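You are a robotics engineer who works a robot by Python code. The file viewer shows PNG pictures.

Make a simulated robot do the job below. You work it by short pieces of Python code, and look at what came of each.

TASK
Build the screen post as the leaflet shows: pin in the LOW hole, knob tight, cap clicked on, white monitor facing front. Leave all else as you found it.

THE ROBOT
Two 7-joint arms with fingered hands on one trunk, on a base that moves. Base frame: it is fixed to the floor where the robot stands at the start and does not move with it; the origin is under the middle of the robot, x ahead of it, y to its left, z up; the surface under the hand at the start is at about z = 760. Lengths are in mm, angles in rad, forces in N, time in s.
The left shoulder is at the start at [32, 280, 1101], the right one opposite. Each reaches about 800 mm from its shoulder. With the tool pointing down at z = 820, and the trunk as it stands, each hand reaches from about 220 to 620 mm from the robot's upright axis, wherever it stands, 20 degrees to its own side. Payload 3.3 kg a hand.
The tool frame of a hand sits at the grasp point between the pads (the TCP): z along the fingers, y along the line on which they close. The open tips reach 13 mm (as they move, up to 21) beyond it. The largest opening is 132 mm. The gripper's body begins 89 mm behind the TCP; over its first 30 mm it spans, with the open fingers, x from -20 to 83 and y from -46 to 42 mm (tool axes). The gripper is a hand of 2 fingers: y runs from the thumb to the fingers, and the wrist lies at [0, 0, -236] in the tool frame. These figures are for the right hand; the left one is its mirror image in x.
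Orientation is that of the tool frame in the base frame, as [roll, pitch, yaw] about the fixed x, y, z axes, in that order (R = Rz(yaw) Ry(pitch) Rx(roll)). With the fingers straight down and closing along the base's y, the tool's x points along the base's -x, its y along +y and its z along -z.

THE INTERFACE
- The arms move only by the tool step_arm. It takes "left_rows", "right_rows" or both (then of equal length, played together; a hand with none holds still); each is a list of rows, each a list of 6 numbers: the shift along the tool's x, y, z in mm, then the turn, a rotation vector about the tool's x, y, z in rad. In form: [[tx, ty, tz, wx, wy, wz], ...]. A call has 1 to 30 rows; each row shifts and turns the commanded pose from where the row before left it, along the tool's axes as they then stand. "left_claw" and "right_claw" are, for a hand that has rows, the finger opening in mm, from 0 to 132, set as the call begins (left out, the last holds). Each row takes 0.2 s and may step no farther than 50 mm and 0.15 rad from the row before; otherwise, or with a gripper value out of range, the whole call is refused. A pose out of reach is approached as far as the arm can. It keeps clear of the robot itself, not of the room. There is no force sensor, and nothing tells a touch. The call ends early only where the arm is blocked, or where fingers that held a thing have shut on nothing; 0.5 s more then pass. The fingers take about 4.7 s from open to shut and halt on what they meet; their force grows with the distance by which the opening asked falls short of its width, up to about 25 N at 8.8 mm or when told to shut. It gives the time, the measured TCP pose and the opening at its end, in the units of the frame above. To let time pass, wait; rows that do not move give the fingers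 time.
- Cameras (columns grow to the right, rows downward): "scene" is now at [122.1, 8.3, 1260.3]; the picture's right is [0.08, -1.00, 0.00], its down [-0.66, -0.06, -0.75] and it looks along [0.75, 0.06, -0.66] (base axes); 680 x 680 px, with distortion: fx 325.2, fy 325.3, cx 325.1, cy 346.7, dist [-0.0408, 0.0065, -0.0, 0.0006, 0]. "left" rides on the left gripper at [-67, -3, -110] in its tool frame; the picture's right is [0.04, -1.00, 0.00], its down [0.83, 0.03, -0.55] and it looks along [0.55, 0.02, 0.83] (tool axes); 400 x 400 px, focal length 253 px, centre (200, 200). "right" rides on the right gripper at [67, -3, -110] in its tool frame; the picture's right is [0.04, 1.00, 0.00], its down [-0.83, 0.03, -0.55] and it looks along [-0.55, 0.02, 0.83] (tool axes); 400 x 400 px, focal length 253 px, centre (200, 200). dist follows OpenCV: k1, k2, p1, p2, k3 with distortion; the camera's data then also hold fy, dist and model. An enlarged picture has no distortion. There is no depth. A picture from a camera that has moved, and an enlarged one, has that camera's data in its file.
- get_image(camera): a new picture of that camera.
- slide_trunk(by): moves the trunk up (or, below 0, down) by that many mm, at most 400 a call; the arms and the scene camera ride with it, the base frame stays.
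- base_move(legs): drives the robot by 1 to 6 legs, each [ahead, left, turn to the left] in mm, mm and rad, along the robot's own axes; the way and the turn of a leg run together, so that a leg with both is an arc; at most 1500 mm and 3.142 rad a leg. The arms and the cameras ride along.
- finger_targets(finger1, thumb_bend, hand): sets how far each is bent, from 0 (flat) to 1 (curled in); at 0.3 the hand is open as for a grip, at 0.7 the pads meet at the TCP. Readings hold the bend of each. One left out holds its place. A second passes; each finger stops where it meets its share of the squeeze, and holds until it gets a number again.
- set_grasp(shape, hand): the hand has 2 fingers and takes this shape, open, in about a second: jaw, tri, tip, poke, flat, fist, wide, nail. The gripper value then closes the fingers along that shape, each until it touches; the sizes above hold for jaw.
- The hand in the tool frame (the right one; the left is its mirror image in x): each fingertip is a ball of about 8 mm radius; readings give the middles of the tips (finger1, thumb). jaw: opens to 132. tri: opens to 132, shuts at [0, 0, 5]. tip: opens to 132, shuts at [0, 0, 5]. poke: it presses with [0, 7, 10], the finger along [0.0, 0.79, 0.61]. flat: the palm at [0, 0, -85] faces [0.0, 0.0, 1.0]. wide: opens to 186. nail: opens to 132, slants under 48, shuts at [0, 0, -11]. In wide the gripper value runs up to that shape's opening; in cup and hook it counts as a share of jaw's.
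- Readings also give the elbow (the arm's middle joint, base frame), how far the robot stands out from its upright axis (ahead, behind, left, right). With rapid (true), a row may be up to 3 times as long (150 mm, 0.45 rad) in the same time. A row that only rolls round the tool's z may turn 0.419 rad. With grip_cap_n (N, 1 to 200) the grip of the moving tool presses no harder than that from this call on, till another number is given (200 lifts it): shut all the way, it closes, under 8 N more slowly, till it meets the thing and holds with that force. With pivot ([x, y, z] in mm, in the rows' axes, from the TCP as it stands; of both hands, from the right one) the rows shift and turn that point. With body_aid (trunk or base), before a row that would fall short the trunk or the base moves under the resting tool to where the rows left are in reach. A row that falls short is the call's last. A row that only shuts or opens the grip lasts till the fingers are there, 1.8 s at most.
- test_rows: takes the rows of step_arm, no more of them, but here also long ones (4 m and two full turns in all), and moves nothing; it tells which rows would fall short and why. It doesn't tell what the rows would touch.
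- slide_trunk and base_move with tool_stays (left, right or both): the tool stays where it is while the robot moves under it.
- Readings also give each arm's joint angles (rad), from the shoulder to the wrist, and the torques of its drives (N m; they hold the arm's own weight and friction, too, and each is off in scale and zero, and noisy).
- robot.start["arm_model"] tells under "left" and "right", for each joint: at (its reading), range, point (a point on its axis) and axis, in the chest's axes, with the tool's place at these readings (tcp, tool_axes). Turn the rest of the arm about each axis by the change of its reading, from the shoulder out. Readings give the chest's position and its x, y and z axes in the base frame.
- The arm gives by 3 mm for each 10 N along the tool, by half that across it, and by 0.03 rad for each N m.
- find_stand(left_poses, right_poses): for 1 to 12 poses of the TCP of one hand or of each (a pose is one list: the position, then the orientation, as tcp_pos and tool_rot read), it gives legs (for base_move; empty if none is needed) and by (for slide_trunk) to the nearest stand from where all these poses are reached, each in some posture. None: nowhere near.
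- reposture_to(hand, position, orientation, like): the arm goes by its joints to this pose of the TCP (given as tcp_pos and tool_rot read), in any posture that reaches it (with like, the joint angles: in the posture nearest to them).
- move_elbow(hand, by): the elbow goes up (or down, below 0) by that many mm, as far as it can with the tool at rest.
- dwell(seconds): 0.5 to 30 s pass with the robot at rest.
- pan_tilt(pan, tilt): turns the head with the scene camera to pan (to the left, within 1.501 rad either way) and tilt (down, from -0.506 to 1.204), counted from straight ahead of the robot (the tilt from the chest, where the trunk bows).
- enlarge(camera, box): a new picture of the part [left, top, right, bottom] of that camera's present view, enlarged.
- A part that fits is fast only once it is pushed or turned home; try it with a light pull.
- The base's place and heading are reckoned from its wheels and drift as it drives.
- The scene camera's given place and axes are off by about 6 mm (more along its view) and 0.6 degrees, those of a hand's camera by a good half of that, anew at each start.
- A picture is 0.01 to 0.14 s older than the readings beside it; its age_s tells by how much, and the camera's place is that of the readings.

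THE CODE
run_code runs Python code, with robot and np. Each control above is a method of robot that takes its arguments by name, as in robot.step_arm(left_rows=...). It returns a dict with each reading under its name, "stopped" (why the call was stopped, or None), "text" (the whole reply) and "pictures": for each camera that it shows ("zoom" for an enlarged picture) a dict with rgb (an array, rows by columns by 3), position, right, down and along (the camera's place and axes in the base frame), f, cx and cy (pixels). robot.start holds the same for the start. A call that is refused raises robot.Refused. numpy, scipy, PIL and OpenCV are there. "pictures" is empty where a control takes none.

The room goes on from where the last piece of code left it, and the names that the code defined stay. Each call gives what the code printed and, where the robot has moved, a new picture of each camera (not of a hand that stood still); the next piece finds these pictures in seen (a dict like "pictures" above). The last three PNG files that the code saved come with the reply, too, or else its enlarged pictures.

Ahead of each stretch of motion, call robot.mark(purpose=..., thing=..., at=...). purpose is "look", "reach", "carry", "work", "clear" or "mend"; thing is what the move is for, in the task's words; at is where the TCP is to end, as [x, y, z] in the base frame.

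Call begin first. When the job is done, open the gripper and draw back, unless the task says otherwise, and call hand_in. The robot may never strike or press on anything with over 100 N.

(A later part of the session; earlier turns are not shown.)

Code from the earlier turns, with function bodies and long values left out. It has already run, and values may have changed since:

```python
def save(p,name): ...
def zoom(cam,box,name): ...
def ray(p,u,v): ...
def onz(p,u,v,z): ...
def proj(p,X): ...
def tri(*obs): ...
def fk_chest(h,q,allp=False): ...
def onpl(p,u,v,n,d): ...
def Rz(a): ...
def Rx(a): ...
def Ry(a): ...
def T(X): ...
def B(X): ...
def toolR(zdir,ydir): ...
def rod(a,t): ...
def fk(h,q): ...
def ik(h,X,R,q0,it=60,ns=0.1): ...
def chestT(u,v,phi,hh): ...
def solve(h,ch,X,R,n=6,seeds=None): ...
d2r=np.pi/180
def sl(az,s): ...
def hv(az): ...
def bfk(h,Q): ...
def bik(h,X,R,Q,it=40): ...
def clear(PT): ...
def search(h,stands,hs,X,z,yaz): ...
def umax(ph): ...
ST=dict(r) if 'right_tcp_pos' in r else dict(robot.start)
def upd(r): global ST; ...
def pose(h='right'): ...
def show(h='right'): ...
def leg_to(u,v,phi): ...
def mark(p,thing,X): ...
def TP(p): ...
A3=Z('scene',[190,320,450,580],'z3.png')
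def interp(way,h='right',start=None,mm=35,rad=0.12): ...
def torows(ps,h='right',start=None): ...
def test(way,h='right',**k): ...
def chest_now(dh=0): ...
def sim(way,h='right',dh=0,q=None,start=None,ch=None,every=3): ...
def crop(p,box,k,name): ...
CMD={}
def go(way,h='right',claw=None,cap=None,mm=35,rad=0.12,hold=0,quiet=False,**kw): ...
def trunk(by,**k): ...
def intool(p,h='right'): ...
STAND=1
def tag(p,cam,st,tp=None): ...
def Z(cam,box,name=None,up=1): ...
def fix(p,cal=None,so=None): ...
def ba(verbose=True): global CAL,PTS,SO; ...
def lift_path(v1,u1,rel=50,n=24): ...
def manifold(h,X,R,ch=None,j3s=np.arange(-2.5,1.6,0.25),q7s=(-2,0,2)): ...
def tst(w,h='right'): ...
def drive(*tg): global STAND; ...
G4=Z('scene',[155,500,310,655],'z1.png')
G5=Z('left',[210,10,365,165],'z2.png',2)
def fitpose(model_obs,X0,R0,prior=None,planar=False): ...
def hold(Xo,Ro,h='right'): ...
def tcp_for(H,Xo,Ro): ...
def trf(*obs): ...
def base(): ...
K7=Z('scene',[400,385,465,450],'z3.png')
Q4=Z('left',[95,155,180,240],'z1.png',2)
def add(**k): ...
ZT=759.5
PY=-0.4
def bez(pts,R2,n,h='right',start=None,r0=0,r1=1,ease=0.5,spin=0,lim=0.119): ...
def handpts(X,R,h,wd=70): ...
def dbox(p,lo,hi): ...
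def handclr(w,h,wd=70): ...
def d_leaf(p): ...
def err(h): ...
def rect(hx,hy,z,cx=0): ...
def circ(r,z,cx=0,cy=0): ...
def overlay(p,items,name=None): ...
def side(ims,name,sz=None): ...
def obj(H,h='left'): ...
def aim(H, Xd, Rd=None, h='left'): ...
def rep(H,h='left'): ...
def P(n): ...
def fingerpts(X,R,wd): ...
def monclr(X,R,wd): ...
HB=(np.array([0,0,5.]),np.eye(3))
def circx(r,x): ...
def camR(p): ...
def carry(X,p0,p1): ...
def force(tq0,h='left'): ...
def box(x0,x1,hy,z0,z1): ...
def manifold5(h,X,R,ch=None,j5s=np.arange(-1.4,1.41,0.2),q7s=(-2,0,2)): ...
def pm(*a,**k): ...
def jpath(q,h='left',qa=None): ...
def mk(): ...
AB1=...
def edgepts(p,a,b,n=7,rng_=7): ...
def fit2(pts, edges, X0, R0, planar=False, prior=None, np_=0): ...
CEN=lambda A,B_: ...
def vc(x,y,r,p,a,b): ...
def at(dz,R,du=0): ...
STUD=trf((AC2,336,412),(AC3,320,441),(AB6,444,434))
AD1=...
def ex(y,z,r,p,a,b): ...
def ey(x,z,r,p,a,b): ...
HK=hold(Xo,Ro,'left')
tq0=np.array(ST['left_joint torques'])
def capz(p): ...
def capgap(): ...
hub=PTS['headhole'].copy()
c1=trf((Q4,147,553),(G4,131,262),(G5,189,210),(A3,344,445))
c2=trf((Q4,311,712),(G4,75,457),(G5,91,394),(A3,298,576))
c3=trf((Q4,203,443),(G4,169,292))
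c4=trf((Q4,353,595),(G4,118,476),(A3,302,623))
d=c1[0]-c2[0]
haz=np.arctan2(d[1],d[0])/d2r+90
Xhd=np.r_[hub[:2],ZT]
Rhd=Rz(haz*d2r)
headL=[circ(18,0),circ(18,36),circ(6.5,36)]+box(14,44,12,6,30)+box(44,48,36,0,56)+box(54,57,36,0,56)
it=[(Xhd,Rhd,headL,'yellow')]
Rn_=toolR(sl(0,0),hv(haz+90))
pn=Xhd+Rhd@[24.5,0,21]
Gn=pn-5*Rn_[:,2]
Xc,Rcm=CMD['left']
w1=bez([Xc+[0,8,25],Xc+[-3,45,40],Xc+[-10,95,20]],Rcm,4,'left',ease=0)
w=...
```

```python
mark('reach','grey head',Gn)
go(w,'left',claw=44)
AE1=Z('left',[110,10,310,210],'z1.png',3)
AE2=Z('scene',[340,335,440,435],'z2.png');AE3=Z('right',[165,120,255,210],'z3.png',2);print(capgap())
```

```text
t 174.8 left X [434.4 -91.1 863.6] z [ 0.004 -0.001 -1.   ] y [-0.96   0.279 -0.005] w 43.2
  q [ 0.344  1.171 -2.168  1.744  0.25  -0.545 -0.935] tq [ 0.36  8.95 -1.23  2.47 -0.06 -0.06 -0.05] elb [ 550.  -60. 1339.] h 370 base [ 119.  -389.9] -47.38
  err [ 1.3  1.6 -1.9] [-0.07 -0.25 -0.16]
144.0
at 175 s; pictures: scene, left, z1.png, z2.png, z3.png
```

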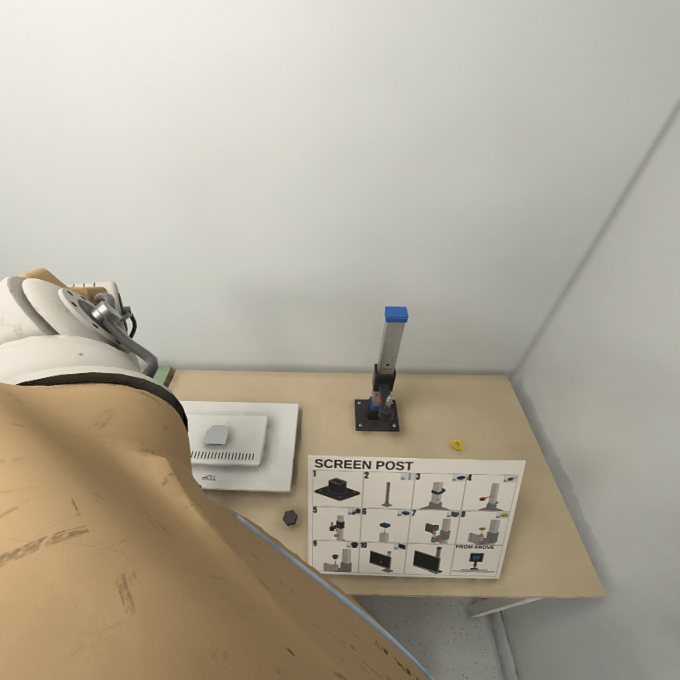

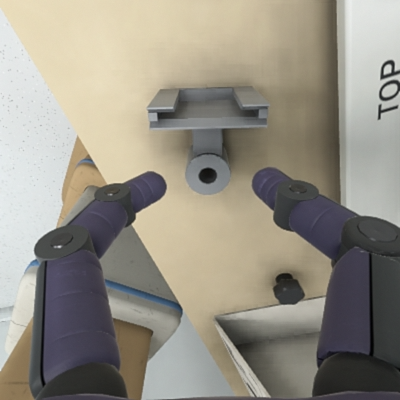

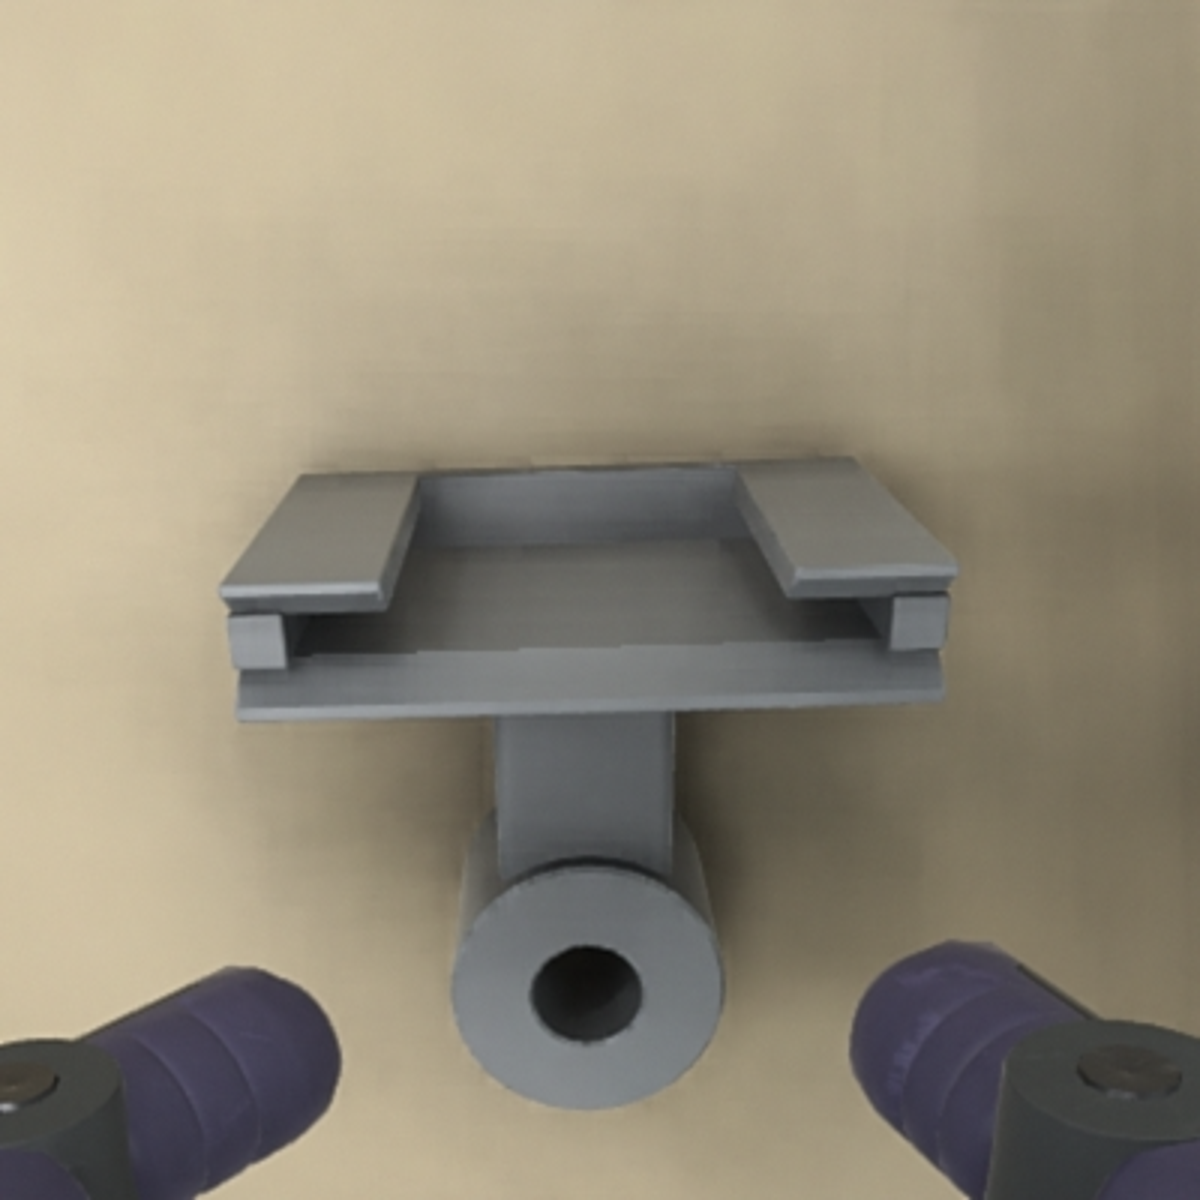

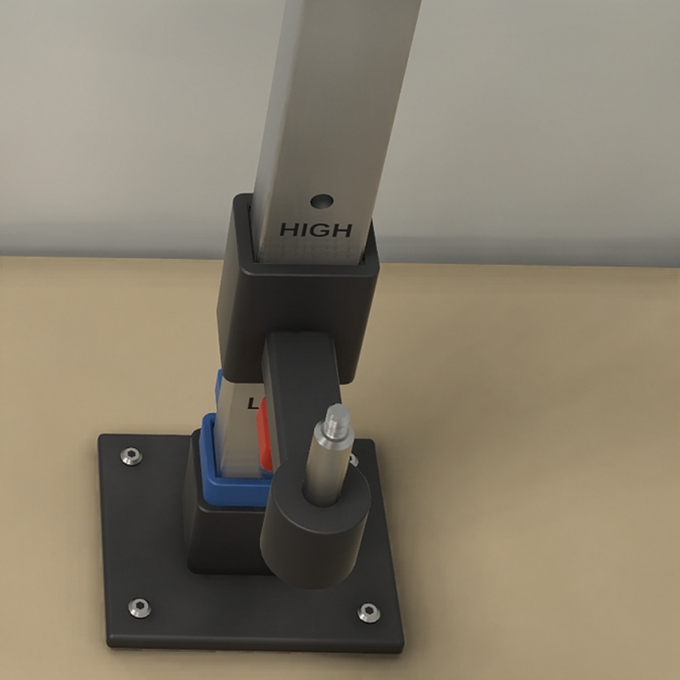

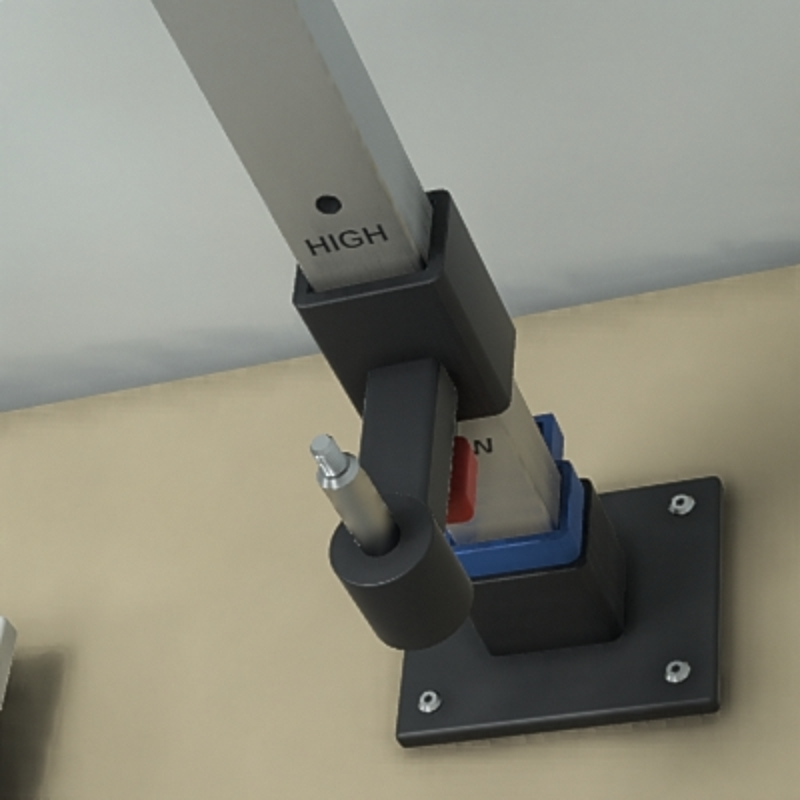

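```python
f_=fix(AE1);hub2=onz(f_,587,995,795.5);l=onz(f_,238,722,819);r_=onz(f_,944,699,819);d=r_-l;haz=np.arctan2(d[1],d[0])/d2r+90;print(hub2,haz,((l+r_)/2-hub2)@Rz(haz*d2r))
AE0=tag(TP(seen['left']),'left',STAND);AE4=Z('left',[255,255,325,325],'z2.png',2)
Xhd=np.r_[(hub2[:2]*2+hub[:2])/3,ZT];Rhd=Rz(haz*d2r)
Rn_=toolR(sl(0,0),hv(haz+90));pn=Xhd+Rhd@[25,0,21]
Xc,Rcm=aim(HB,pn,Rn_);Xc=Xc+0.4*err('left')*[1,1,0]
go(bez([Xc],Rcm,6,'left'),'left',quiet=True);rep(HB);print(pn)
AE5=Z('left',[80,70,340,330],'z1.png',3)
go([aim(HB,pn)],'left',claw=0,hold=4,quiet=True);print(ST['left_gripper_width'],ST['left_fingertips'])
AE6=Z('left',[80,70,340,330],'z3.png',2)
```

```text
[ 424.831 -117.296  795.5  ] 73.39185309441854 [45.061 -0.385 23.5  ]
  err [-0.6 -0.9 -2.9] [-0.34 -0.14 -0.3 ]
  obj [431.1 -94.8 779.5] [ 179.97   -0.29 -106.74]
[432.486 -92.977 780.5  ]
  err [ 1.1 -0.6 -3.3] [-0.34 -0.14 -0.3 ]
17.5 [[-0.1, 16.4, 4.7], [-0.5, -16.2, 4.5]]
at 178 s; pictures: scene, left, z2.png, z1.png, z3.png
```

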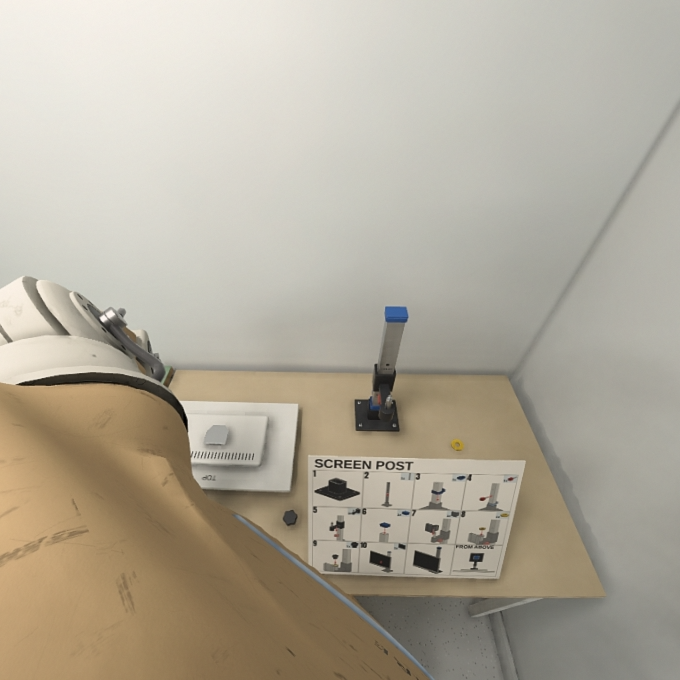

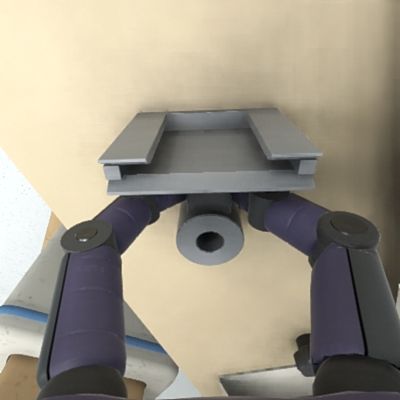

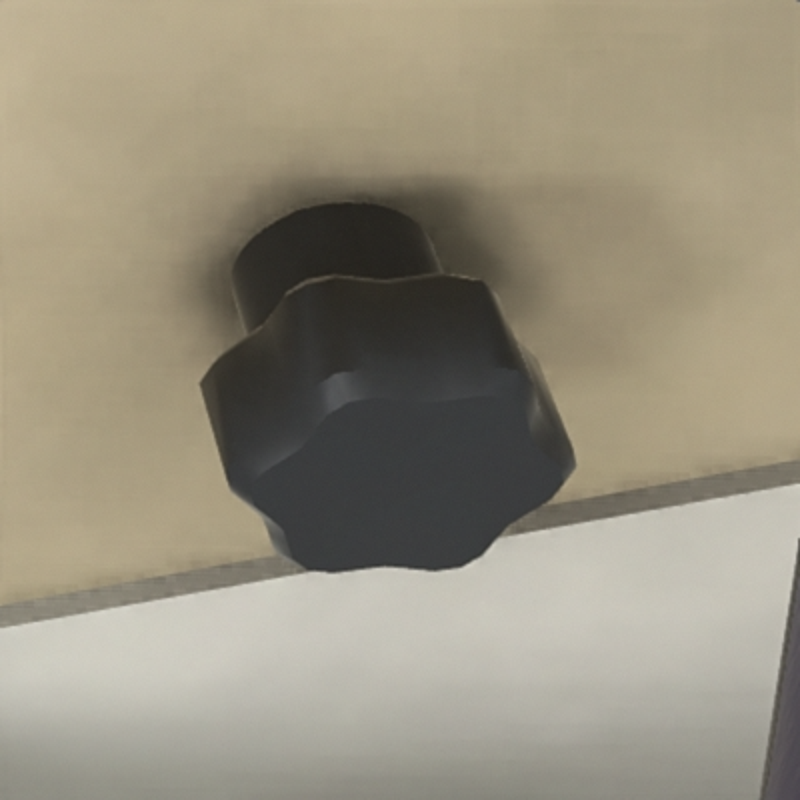

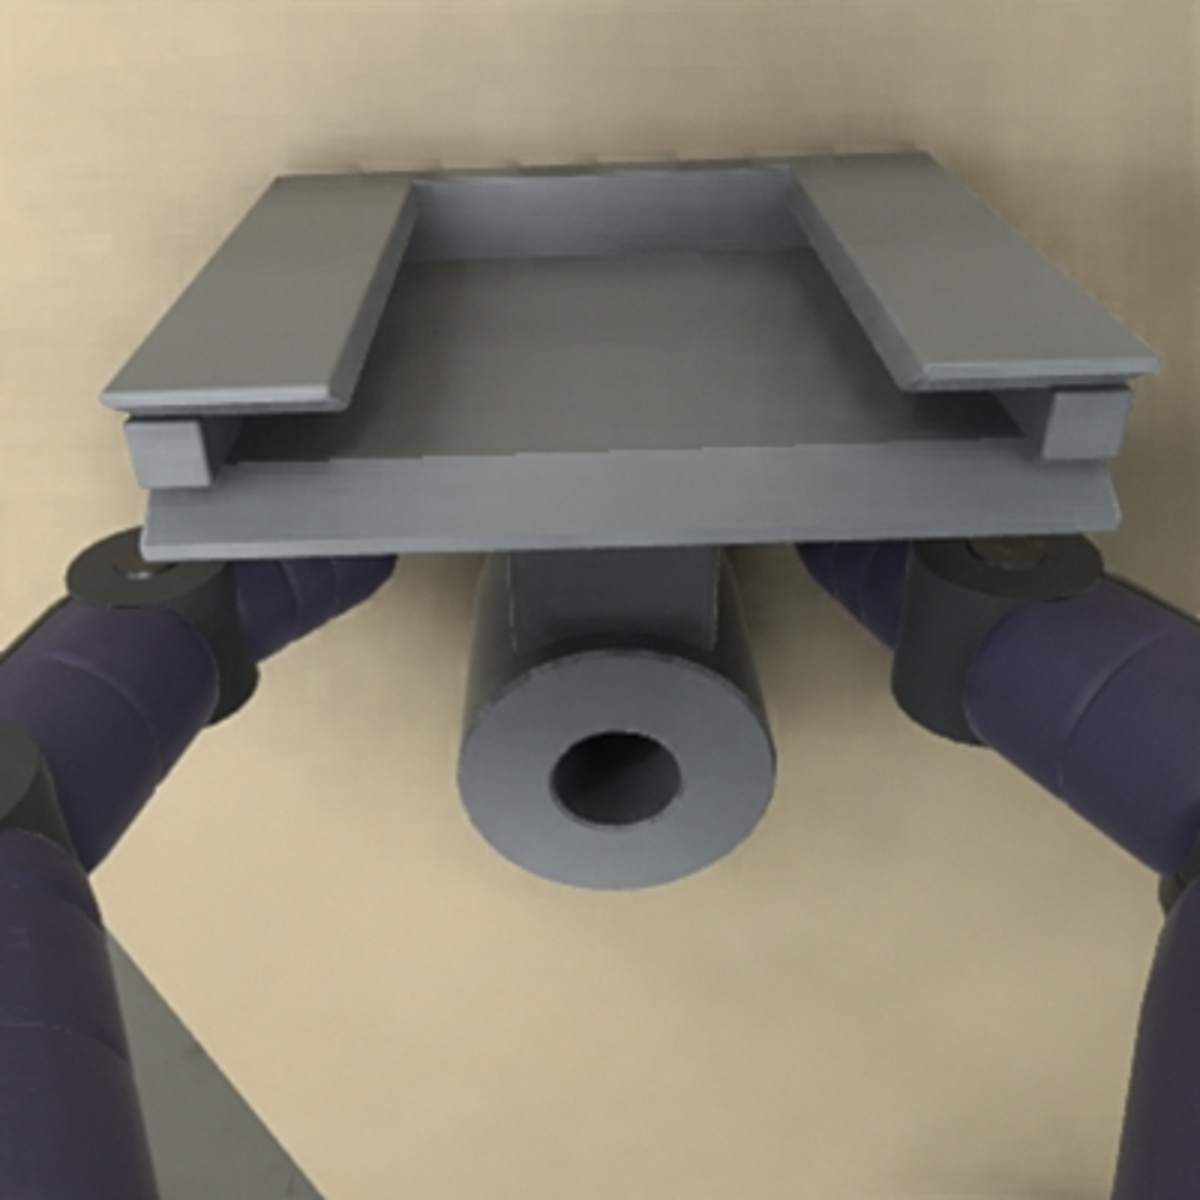

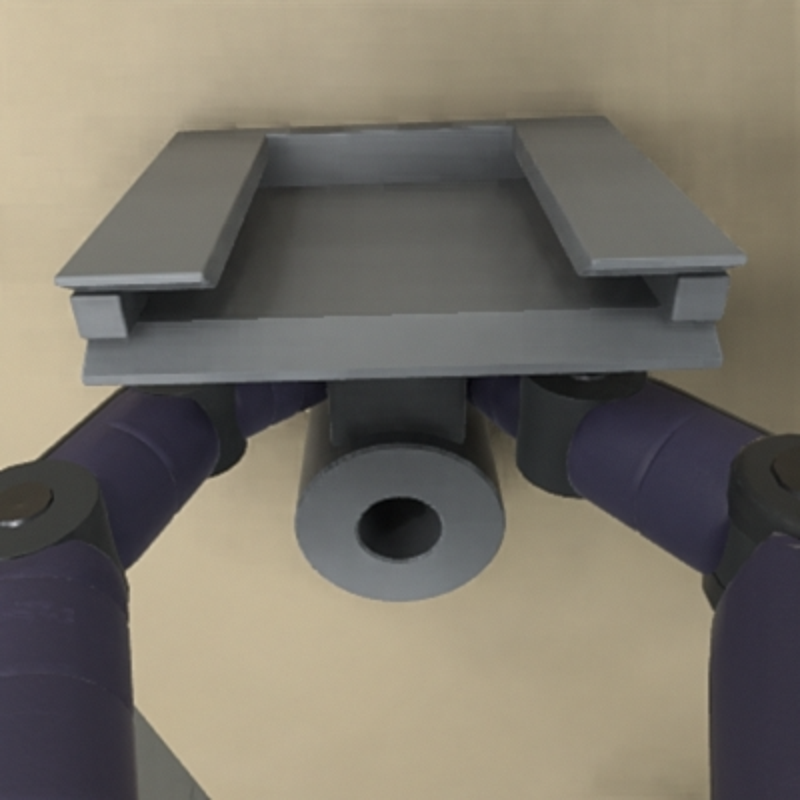

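```python
def hd(X): return ((X-Xhd)@Rhd).round(1)
for n,a,b in (('backlip L',(238,722),(143,561)),('backlip R',(944,699),(1119,529)),('frontlip L',(220,592),(101,400)),('frontlip R',(958,570),(1161,366)),('side L in front',(281,614),(198,419)),('side L in back',(287,668),(210,486)),('side R in front',(894,597),(1056,391)),('side R in back',(891,649),(1042,460)),('bottom L',(302,476),(277,177)),('bottom R',(855,458),(929,153)),('lip in L',(380,587),(329,393)),('lip in R',(795,574),(924,371)),('stop front L',(420,477),(415,183)),('hub',(587,995),(616,779))):
    X,e=trf((AE1,*a),(AE5,*b));print(n,hd(X),e)
Xo=onz(fix(AE6),400,529,795.5)-[0,0,36];print(Xo)
l=onz(fix(AE6),84,386,819);r_=onz(fix(AE6),722,368,819);d=r_-l;hz=np.arctan2(d[1],d[0])/d2r+90;print(hz)
HH=hold(Xo,Rz(hz*d2r),'left')
print(trf((AE2,338.5,409),(AE3,320.5,441)),STUD)
SD=np.array([677.0,-538.0,998.0])
Xtop,Rt=tcp_for(HH,SD+[0,0,11],Rz((180+PY)*d2r))
X=CMD['left'][0]
mark('carry','grey head',Xtop)
for via in ([X+[20,0,130],(640,-200,960),(670,-430,1110)],[X+[30,0,120],(680,-220,930),(690,-430,1110)]):
    w=bez(via+[Xtop+[0,5,45],Xtop],Rt,20,'left',ease=0.6,r0=0.1,r1=0.85)
    handclr(w,'left',20);print([(o[0]-Xtop).round() for o in w[-9:]],[(o[0]-X).round() for o in w[:6]])
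    if tst(w,'left'):
        go(w,'left');rep(HH)
        AF1=Z('left',[80,70,340,330],'z1.png',2)
        AF2=Z('scene',[345,335,445,435],'z2.png');AF3=Z('right',[150,120,250,220],'z3.png',2)
        break
```

```text
backlip L [43.9 36.7 57.1] [0.2, 0.2]
backlip R [ 44.9 -36.6  59. ] [0.7, 0.7]
frontlip L [57.  36.8 56.4] [0.3, 0.3]
frontlip R [ 57.8 -36.4  59.5] [0.8, 0.8]
side L in front [53.5 31.7 52.2] [0.2, 0.2]
side L in back [48.2 31.6 53. ] [0.2, 0.2]
side R in front [ 54.3 -31.4  55.2] [0.8, 0.8]
side R in back [ 49.  -31.5  55.4] [0.6, 0.6]
bottom L [56.7 37.4 -9.5] [0.4, 0.4]
bottom R [ 58.1 -36.9  -1.7] [0.8, 0.8]
lip in L [56.3 20.9 54.4] [0.1, 0.1]
lip in R [ 57.2 -21.   57.2] [0.7, 0.7]
stop front L [55.9 21.1 -8.6] [0.1, 0.1]
hub [-2.7 -0.1 31.8] [0.4, 0.4]
[ 426.517 -116.994  759.5  ]
72.94641827494756
(array([ 676.715, -537.365,  997.01 ]), [0.4, 0.4]) (array([ 677.453, -537.763,  998.075]), [1.2, 1.0, 0.2])
{'leaf': (63, 12), 'post': (55, 22), 'mon': (36, 5), 'table': (24, 0)}
[array([ 1., 59., 30.]), array([ 2., 42., 29.]), array([ 2., 28., 27.]), array([ 2., 18., 23.]), array([ 1., 10., 18.]), array([ 1.,  5., 13.]), array([0., 2., 8.]), array([0., 1., 4.]), array([0., 0., 0.])] [array([ 2., -0., 11.]), array([ 6., -2., 23.]), array([12., -4., 37.]), array([20., -9., 53.]), array([ 32., -16.,  69.]), array([ 45., -26.,  86.])]
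every row is in reach
t 184.6 left X [ 650.7 -538.4 1033.4] z [ 0.008  0.001 -1.   ] y [-0.001 -1.    -0.001] w 17.5
  q [ 1.354  0.396 -1.754  0.948 -1.232 -0.017  1.391] tq [16.63  0.46  3.84  0.72 -0.04 -0.06 -0.03] elb [ 585. -356. 1409.] h 371 base [ 119.  -389.9] -47.38
  err [-0.8 -0.8 -1.2] [ 0.07 -0.17  0.03]
  obj [ 676.3 -538.7 1007.9] [ -0.07   0.17 179.63]
at 185 s; pictures: scene, left, z1.png, z2.png, z3.png
```

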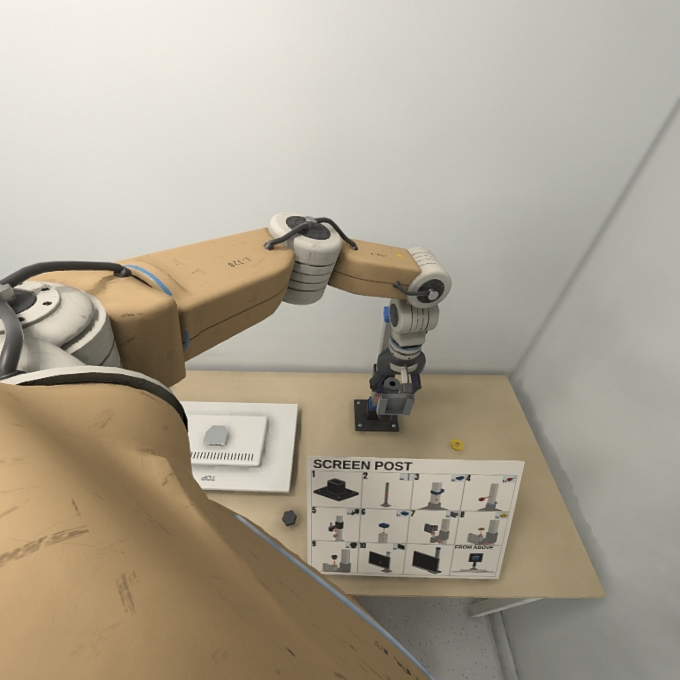

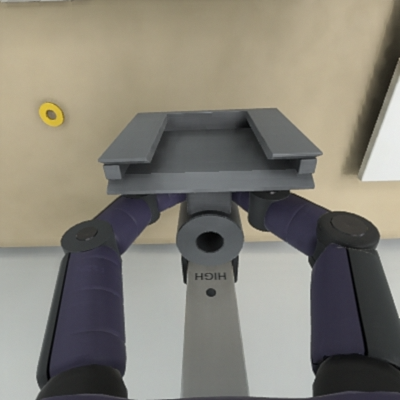

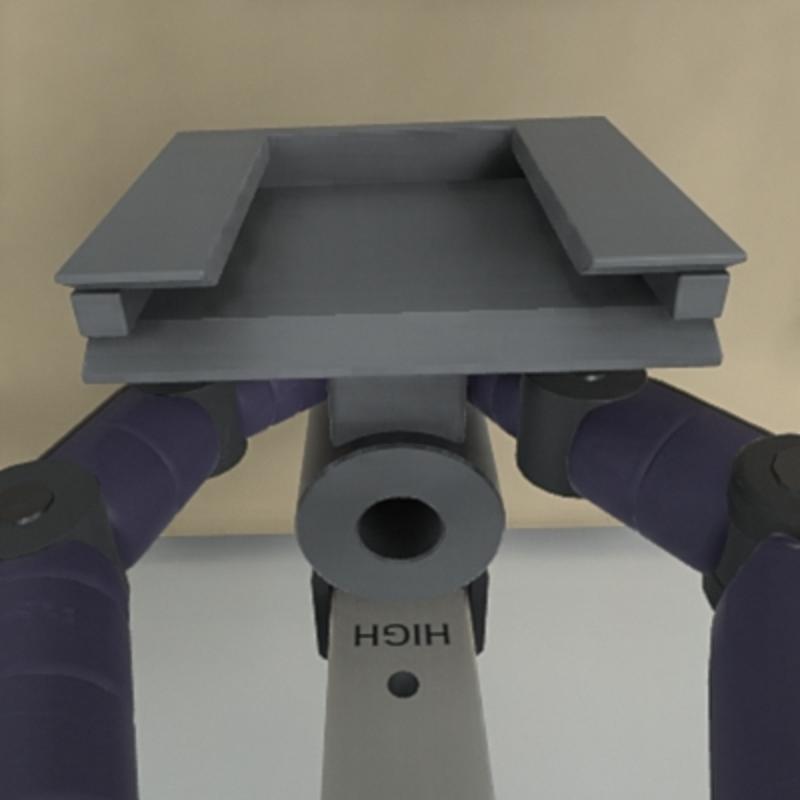

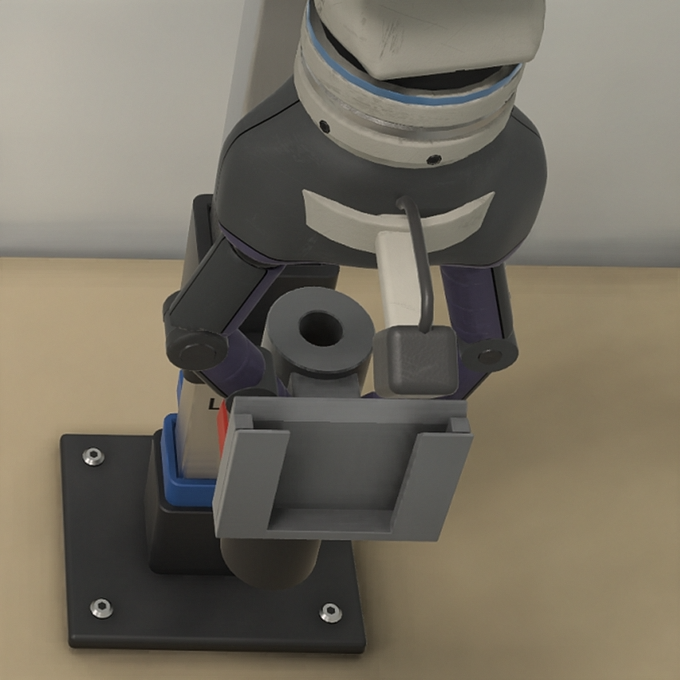

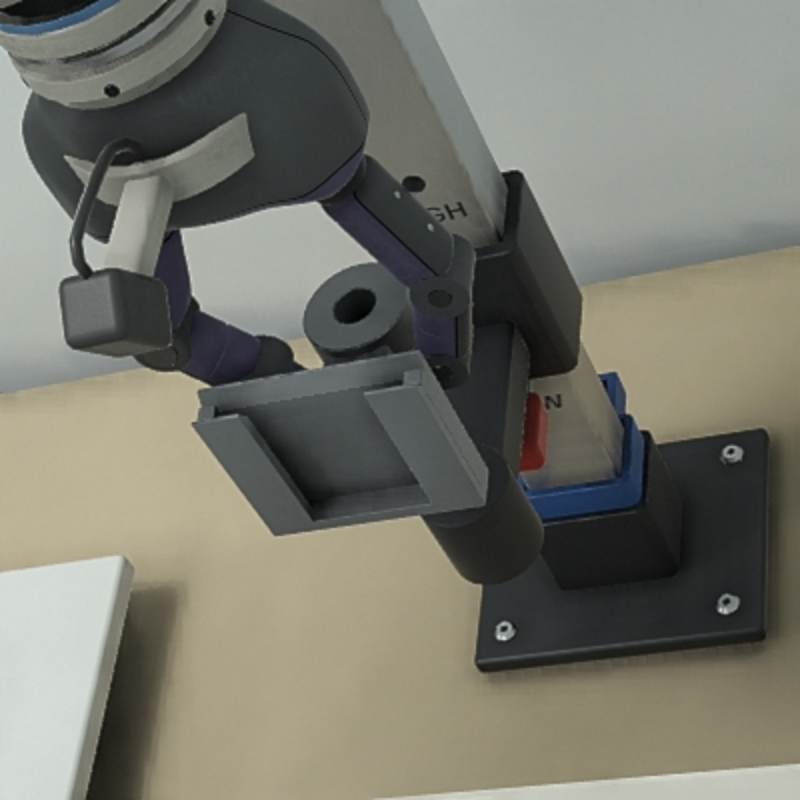

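```python
h1=trf((AF2,321,328),(AF3,354.5,306));h3=trf((AF2,321,328),(AF3,354.5,306),(AF1,401,528));print(h1,h3)
for n,obs in (('backlip R(-v)',((AF1,83,383),(AF2,467,400),(AF3,418,351))),('backlip L',((AF1,722,365),(AF2,234,397),(AF3,198,390))),('frontlip R',((AF1,54,279),(AF2,473,433),(AF3,423,386))),('frontlip L',((AF1,747,258),(AF2,235,430),(AF3,192,425))),('bot R',((AF1,178,132),(AF2,439,542),(AF3,481,507))),('bot L',((AF1,606,116),(AF2,219,538),(AF3,275,535))),('stop L',((AF1,513,128),(AF2,268,530),(AF3,314,520)))):
    X,e=trf(*obs);print(n,(X-h3[0]).round(1),e)
off=np.array([676.8,-537.4])-h1[0][:2];print(off)
Xn,Rn=obj(HH);tg=Xn+np.r_[np.clip(off,-2,2),0]
tq0=np.array(ST['left_joint torques'])
mark('carry','grey head',Xtop+[0,0,-60])
go([(*aim(HH,tg+[0,0,-7]),4),(*aim(HH,tg+[0,0,-34]),4)],'left');rep(HH);print(force(tq0))
AF4=Z('left',[80,70,340,330],'z1.png')
```

```text
(array([ 673.346, -537.951, 1047.825]), [0.1, 0.1]) (array([ 672.826, -538.645, 1048.   ]), [0.8, 0.5, 1.3])
backlip R(-v) [-45.2 -35.1  23.3] [0.4, 0.1, 0.4]
backlip L [-43.2  35.7  21.2] [1.7, 0.3, 1.6]
frontlip R [-55.5 -36.3  19.9] [0.5, 0.6, 0.5]
frontlip L [-54.9  36.4  19.5] [1.8, 0.2, 1.7]
bot R [-57.3 -34.7 -35.7] [1.7, 0.7, 1.3]
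bot L [-56.1  35.5 -36.9] [1.5, 0.7, 1.4]
stop L [-55.9  19.9 -32.4] [1.7, 0.6, 1.3]
[3.454 0.551]
t 186.8 left X [ 653.6 -538.6  998.3] z [ 0.004 -0.001 -1.   ] y [-0.001 -1.     0.001] w 17.5
  q [ 1.285  0.332 -1.791  0.789 -1.155  0.016  1.316] tq [16.51  1.02  3.5   0.2  -0.02 -0.13 -0.07] elb [ 574. -364. 1388.] h 371 base [ 119.  -389.9] -47.38
  err [ 0.2 -1.5 -2.3] [0.   0.06 0.03]
  obj [ 679.1 -538.9  972.7] [  0.    -0.06 179.63]
[ 0.7  0.2 -0.8]
at 187 s; pictures: scene, left, z1.png
```

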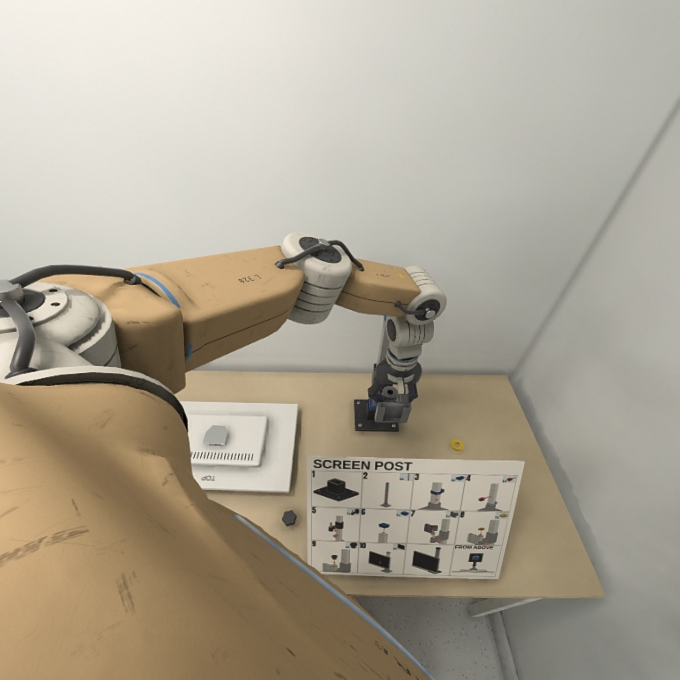

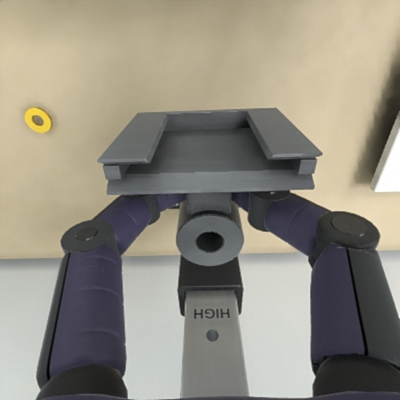

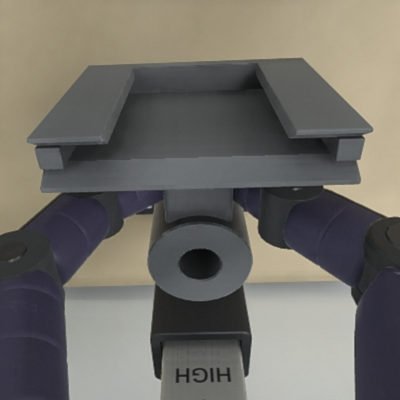

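```python
Xn,Rn=obj(HH);tq0=np.array(ST['left_joint torques'])
w=[(*aim(HH,[678.0,-538.3,952]),7),(*aim(HH,[678.0,-538.3,943.5]),3)]
if tst(w,'left'):
    go(w,'left');rep(HH);print(force(tq0))
    AF4=Z('left',[80,70,340,330],'z1.png',2);AF5=Z('right',[150,120,250,220],'z3.png',2)
```

```text
every row is in reach
t 188.6 left X [ 651.4 -537.3  970.7] z [ 0.005 -0.001 -1.   ] y [-0.001 -1.     0.001] w 17.5
  q [ 1.225  0.26  -1.829  0.632 -1.091  0.063  1.258] tq [15.2   0.26  1.83 -0.84  0.28 -0.15 -0.12] elb [ 559. -376. 1367.] h 372 base [ 119.  -389.9] -47.38
  err [-1.  -0.9 -0.7] [-0.   -0.    0.03]
  obj [ 676.9 -537.7  945.1] [  0.     0.   179.63]
[ 1.4 -0.4 -6. ]
at 189 s; pictures: scene, left, z1.png, z3.png
```

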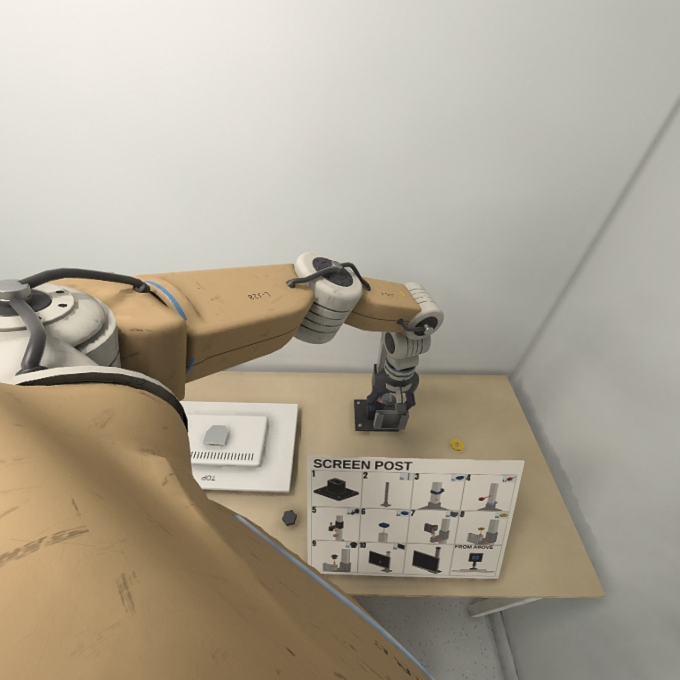

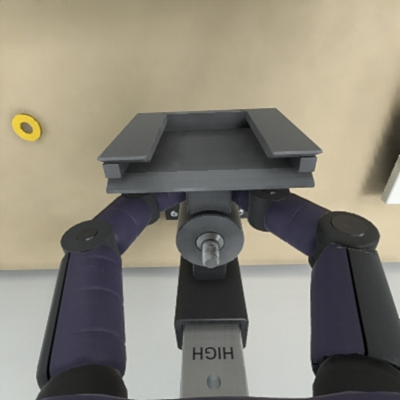

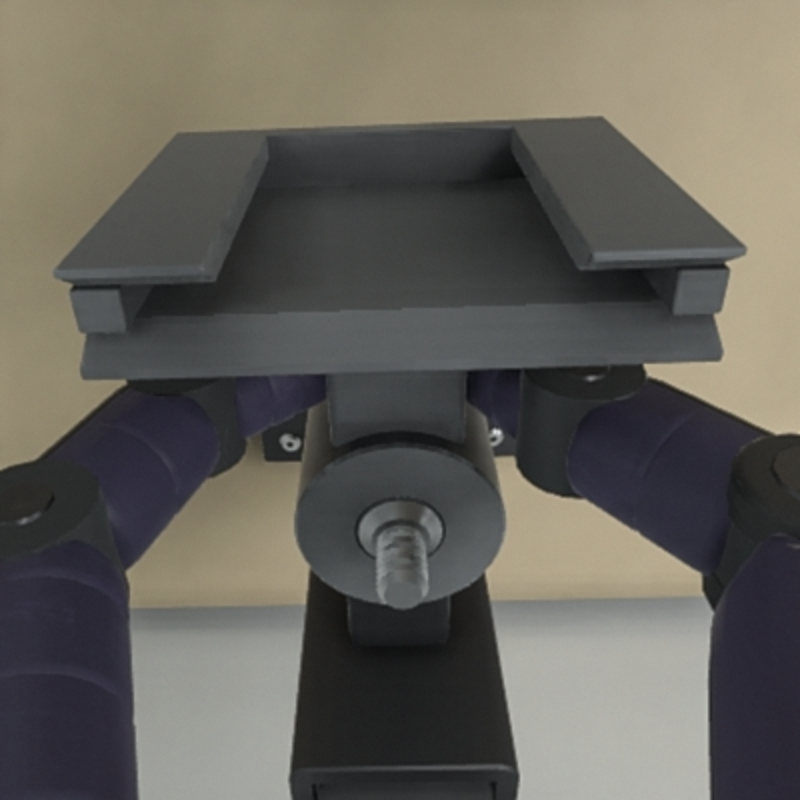

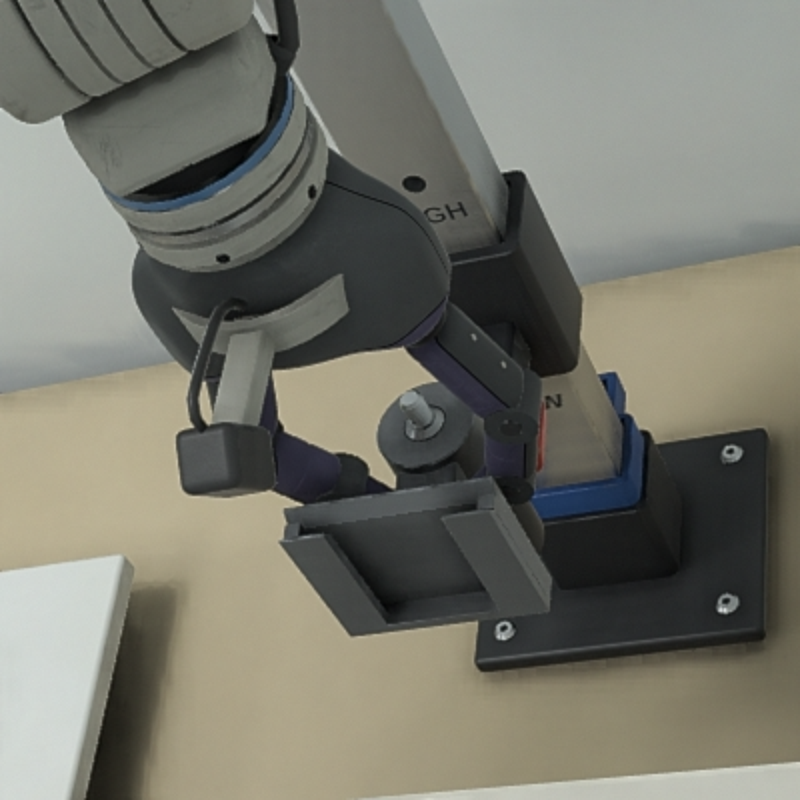

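```python
Xc,Rcm=CMD['left']
mark('clear','grey head',Xc+[0,0,130])
go([(Xc+[0,0,2],Rcm)],'left',claw=44,quiet=True)
AF6=Z('left',[0,0,400,400])
go(bez([Xc+[3,0,70],Xc+[8,-10,135]],Rcm,6,'left'),'left')
AF7=Z('left',[100,0,320,220],'z1.png',2)
WA=trf((K7,349,330),(AB1,158,64),(AD1,183,21),(AF6,27,128));print(WA);WA=WA[0]
tasks=[('w%d'%y,(WA[0],WA[1],765),sl(0,0),y) for y in (90,)]+[('stud',(677,-538,1000),sl(0,0),90)]
h='left';stands=[(umax(p*d2r)+4,v,p*d2r) for p in (-60,-68,-76,-84) for v in (-440,-480,-520)]
res=[search(h,stands,[100,150,200,250,300,370],*t[1:]) for t in tasks]
for i,st in enumerate(stands):
    print('%5s %4d %5d %4d :'%(h,st[0],st[1],round(st[2]/d2r)),' '.join('%5.2f/%3d'%(r[0][i],r[1][i]) for r in res),[max([(round(clear(p[None])[0]),float(q[2].round(1))) for q,p in manifold5('left',(WA[0],WA[1],765),toolR(sl(0,0),hv(-90)),ch=chestT(*st,hh),j5s=np.arange(-1.2,-0.2,0.2),q7s=(1.5,))]+[(-99,0)]) for hh in (150,200,250)])
```

```text
err [-0.3 -1.1 -2. ] [-0.   -0.    0.03]
t 191.9 left X [ 659.3 -546.6 1103. ] z [ 0.005 -0.001 -1.   ] y [-0.001 -1.     0.001] w 44.4
  q [ 1.569  0.41  -1.897  1.065 -1.279  0.148  1.501] tq [15.34 -0.44  3.67 -0.52  0.09 -0.04 -0.12] elb [ 596. -352. 1464.] h 371 base [ 119.  -389.9] -47.38
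  err [-1.1 -0.2 -3.4] [-0.   -0.    0.03]
(array([ 676.459, -762.174,  765.334]), [1.1, 1.0, 0.9, 1.2])
 left  120  -440  -60 :  0.06/100  0.32/370 [(-99, 0), (-99, 0), (-99, 0)]
 left  120  -480  -60 :  0.20/100  0.33/370 [(39, -0.2), (-99, 0), (-99, 0)]
 left  120  -520  -60 :  0.33/150  0.34/370 [(78, -2.1), (48, -0.1), (-99, 0)]
 left  130  -440  -68 :  0.28/100  0.33/370 [(44, -0.2), (-99, 0), (-99, 0)]
 left  130  -480  -68 :  0.41/200  0.36/370 [(78, -1.5), (77, -2.5), (-99, 0)]
 left  130  -520  -68 :  0.43/250  0.45/370 [(78, -1.5), (78, -1.7), (78, -2.3)]
 left  142  -440  -76 :  0.39/200  0.43/370 [(78, -1.5), (78, -1.8), (-99, 0)]
 left  142  -480  -76 :  0.37/200  0.59/370 [(78, -1.4), (78, -0.8), (78, -1.9)]
 left  142  -520  -76 :  0.53/300  0.53/370 [(78, -1.3), (78, -0.9), (78, -1.1)]
 left  158  -440  -84 :  0.52/250  0.51/370 [(78, -1.3), (78, -0.8), (78, -0.6)]
 left  158  -480  -84 :  0.52/250  0.46/370 [(78, -1.2), (78, -0.7), (78, -1.0)]
 left  158  -520  -84 :  0.69/300  0.44/370 [(78, -0.9), (78, -0.6), (78, -0.8)]
at 192 s; pictures: scene, left, z1.png
```

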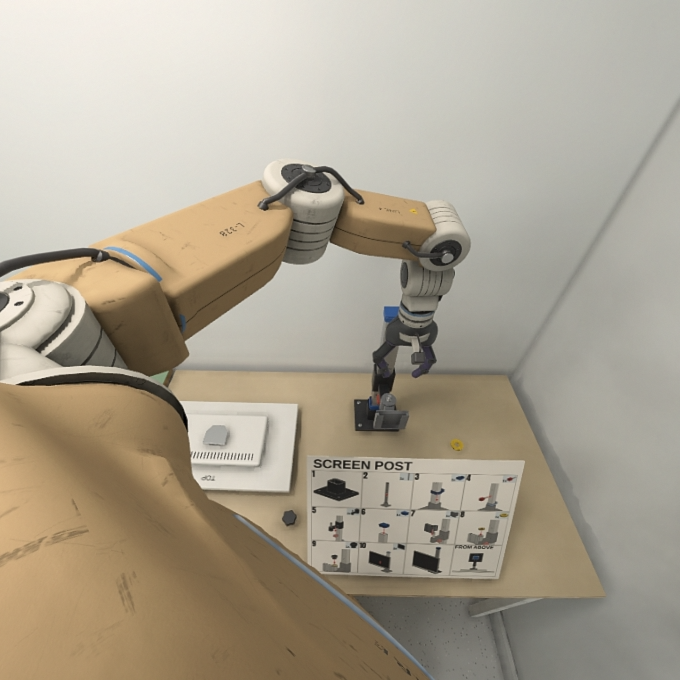

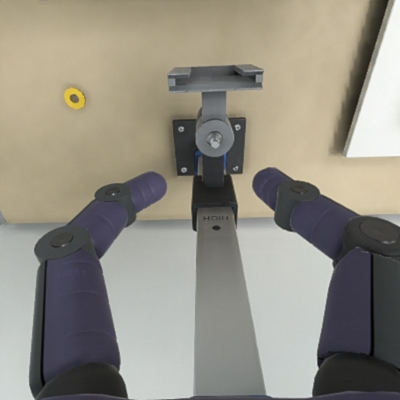

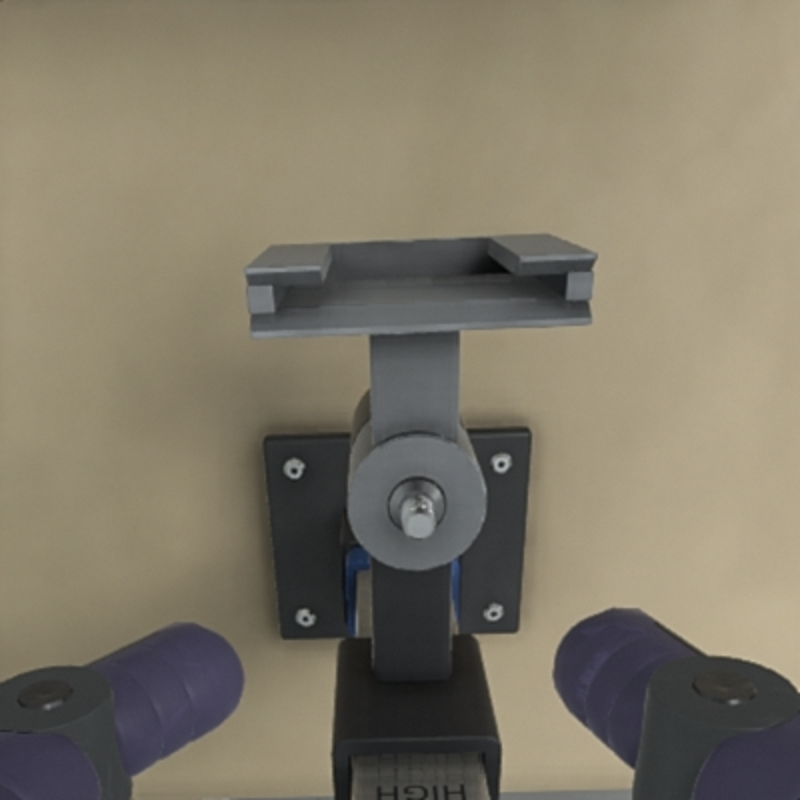

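```python
AG1=Z('scene',[450,580,550,680],'z1.png')
c_,Rch=chest_now();x,R,P_,A=fk('right',np.array(ST['right_joint angles']));Pw=P_@Rch.T+c_
hp_,hr=handpts(*pose('right'),'right',100);pts=np.r_[Pw[1:6],hp_];rad=np.r_[[65,60,66,60,55],hr];bc,ph=base();rel=(pts-bc)@Rz(ph)
for tg in ((126,-505,-68),(130,-490,-72),(138,-470,-76)):
    print(tg,[round(((rel@Rz(ph+(tg[2]*d2r-ph)*t).T)[:,1]+bc[1]+(tg[1]-bc[1])*t-rad).min()) for t in (0,.25,.5,.75,1)])
```

```text
(126, -505, -68) [-932, -939, -942, -942, -963]
(130, -490, -72) [-932, -931, -924, -922, -948]
(138, -470, -76) [-932, -921, -902, -908, -926]
at 192 s; pictures: z1.png
```

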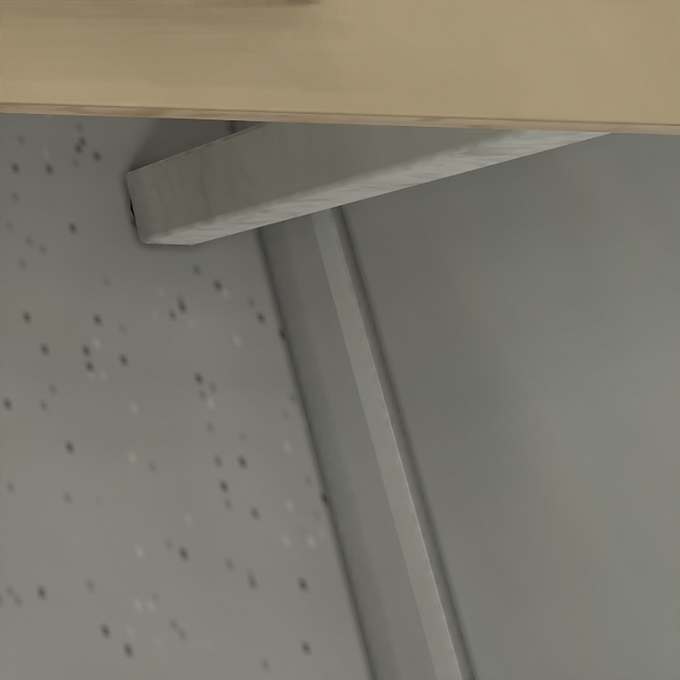

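```python
sk=onz(fix(AG1),262,240,0),onz(fix(AG1),372,679,0);print(sk,'table edge',onz(fix(AG1),300,114,ZT))
def rebase(X):  # keep a note of this stand's estimates
    return X
if max(sk[0][1],sk[1][1])<-1000:
    mark('reach','washer',(WA[0],WA[1],765))
    drive((130,-492,-72));show('left')
    upd(robot.set_grasp(shape='nail',hand='left'));print(ST['left_gripper_width'],ST['left_fingertips'])
```

```text
(array([  347.111, -1027.048,     0.   ]), array([  161.728, -1024.249,     0.   ])) table edge [ 321.453 -758.204  759.5  ]
t 194.0 left X [ 554.1 -859.  1101.9] z [ 0.005 -0.003 -1.   ] y [-0.419 -0.908  0.001] w 44.4
  q [ 1.569  0.407 -1.897  1.058 -1.279  0.15   1.499] tq [15.75  0.31  3.97 -0.36 -0.01 -0.08 -0.08] elb [ 573. -656. 1462.] h 370 base [ 129.7 -489.2] -71.96
127.0 [[0.8, 72.7, 5.8], [0.3, -73.2, 5.4]]
at 195 s; pictures: scene, right, left
```

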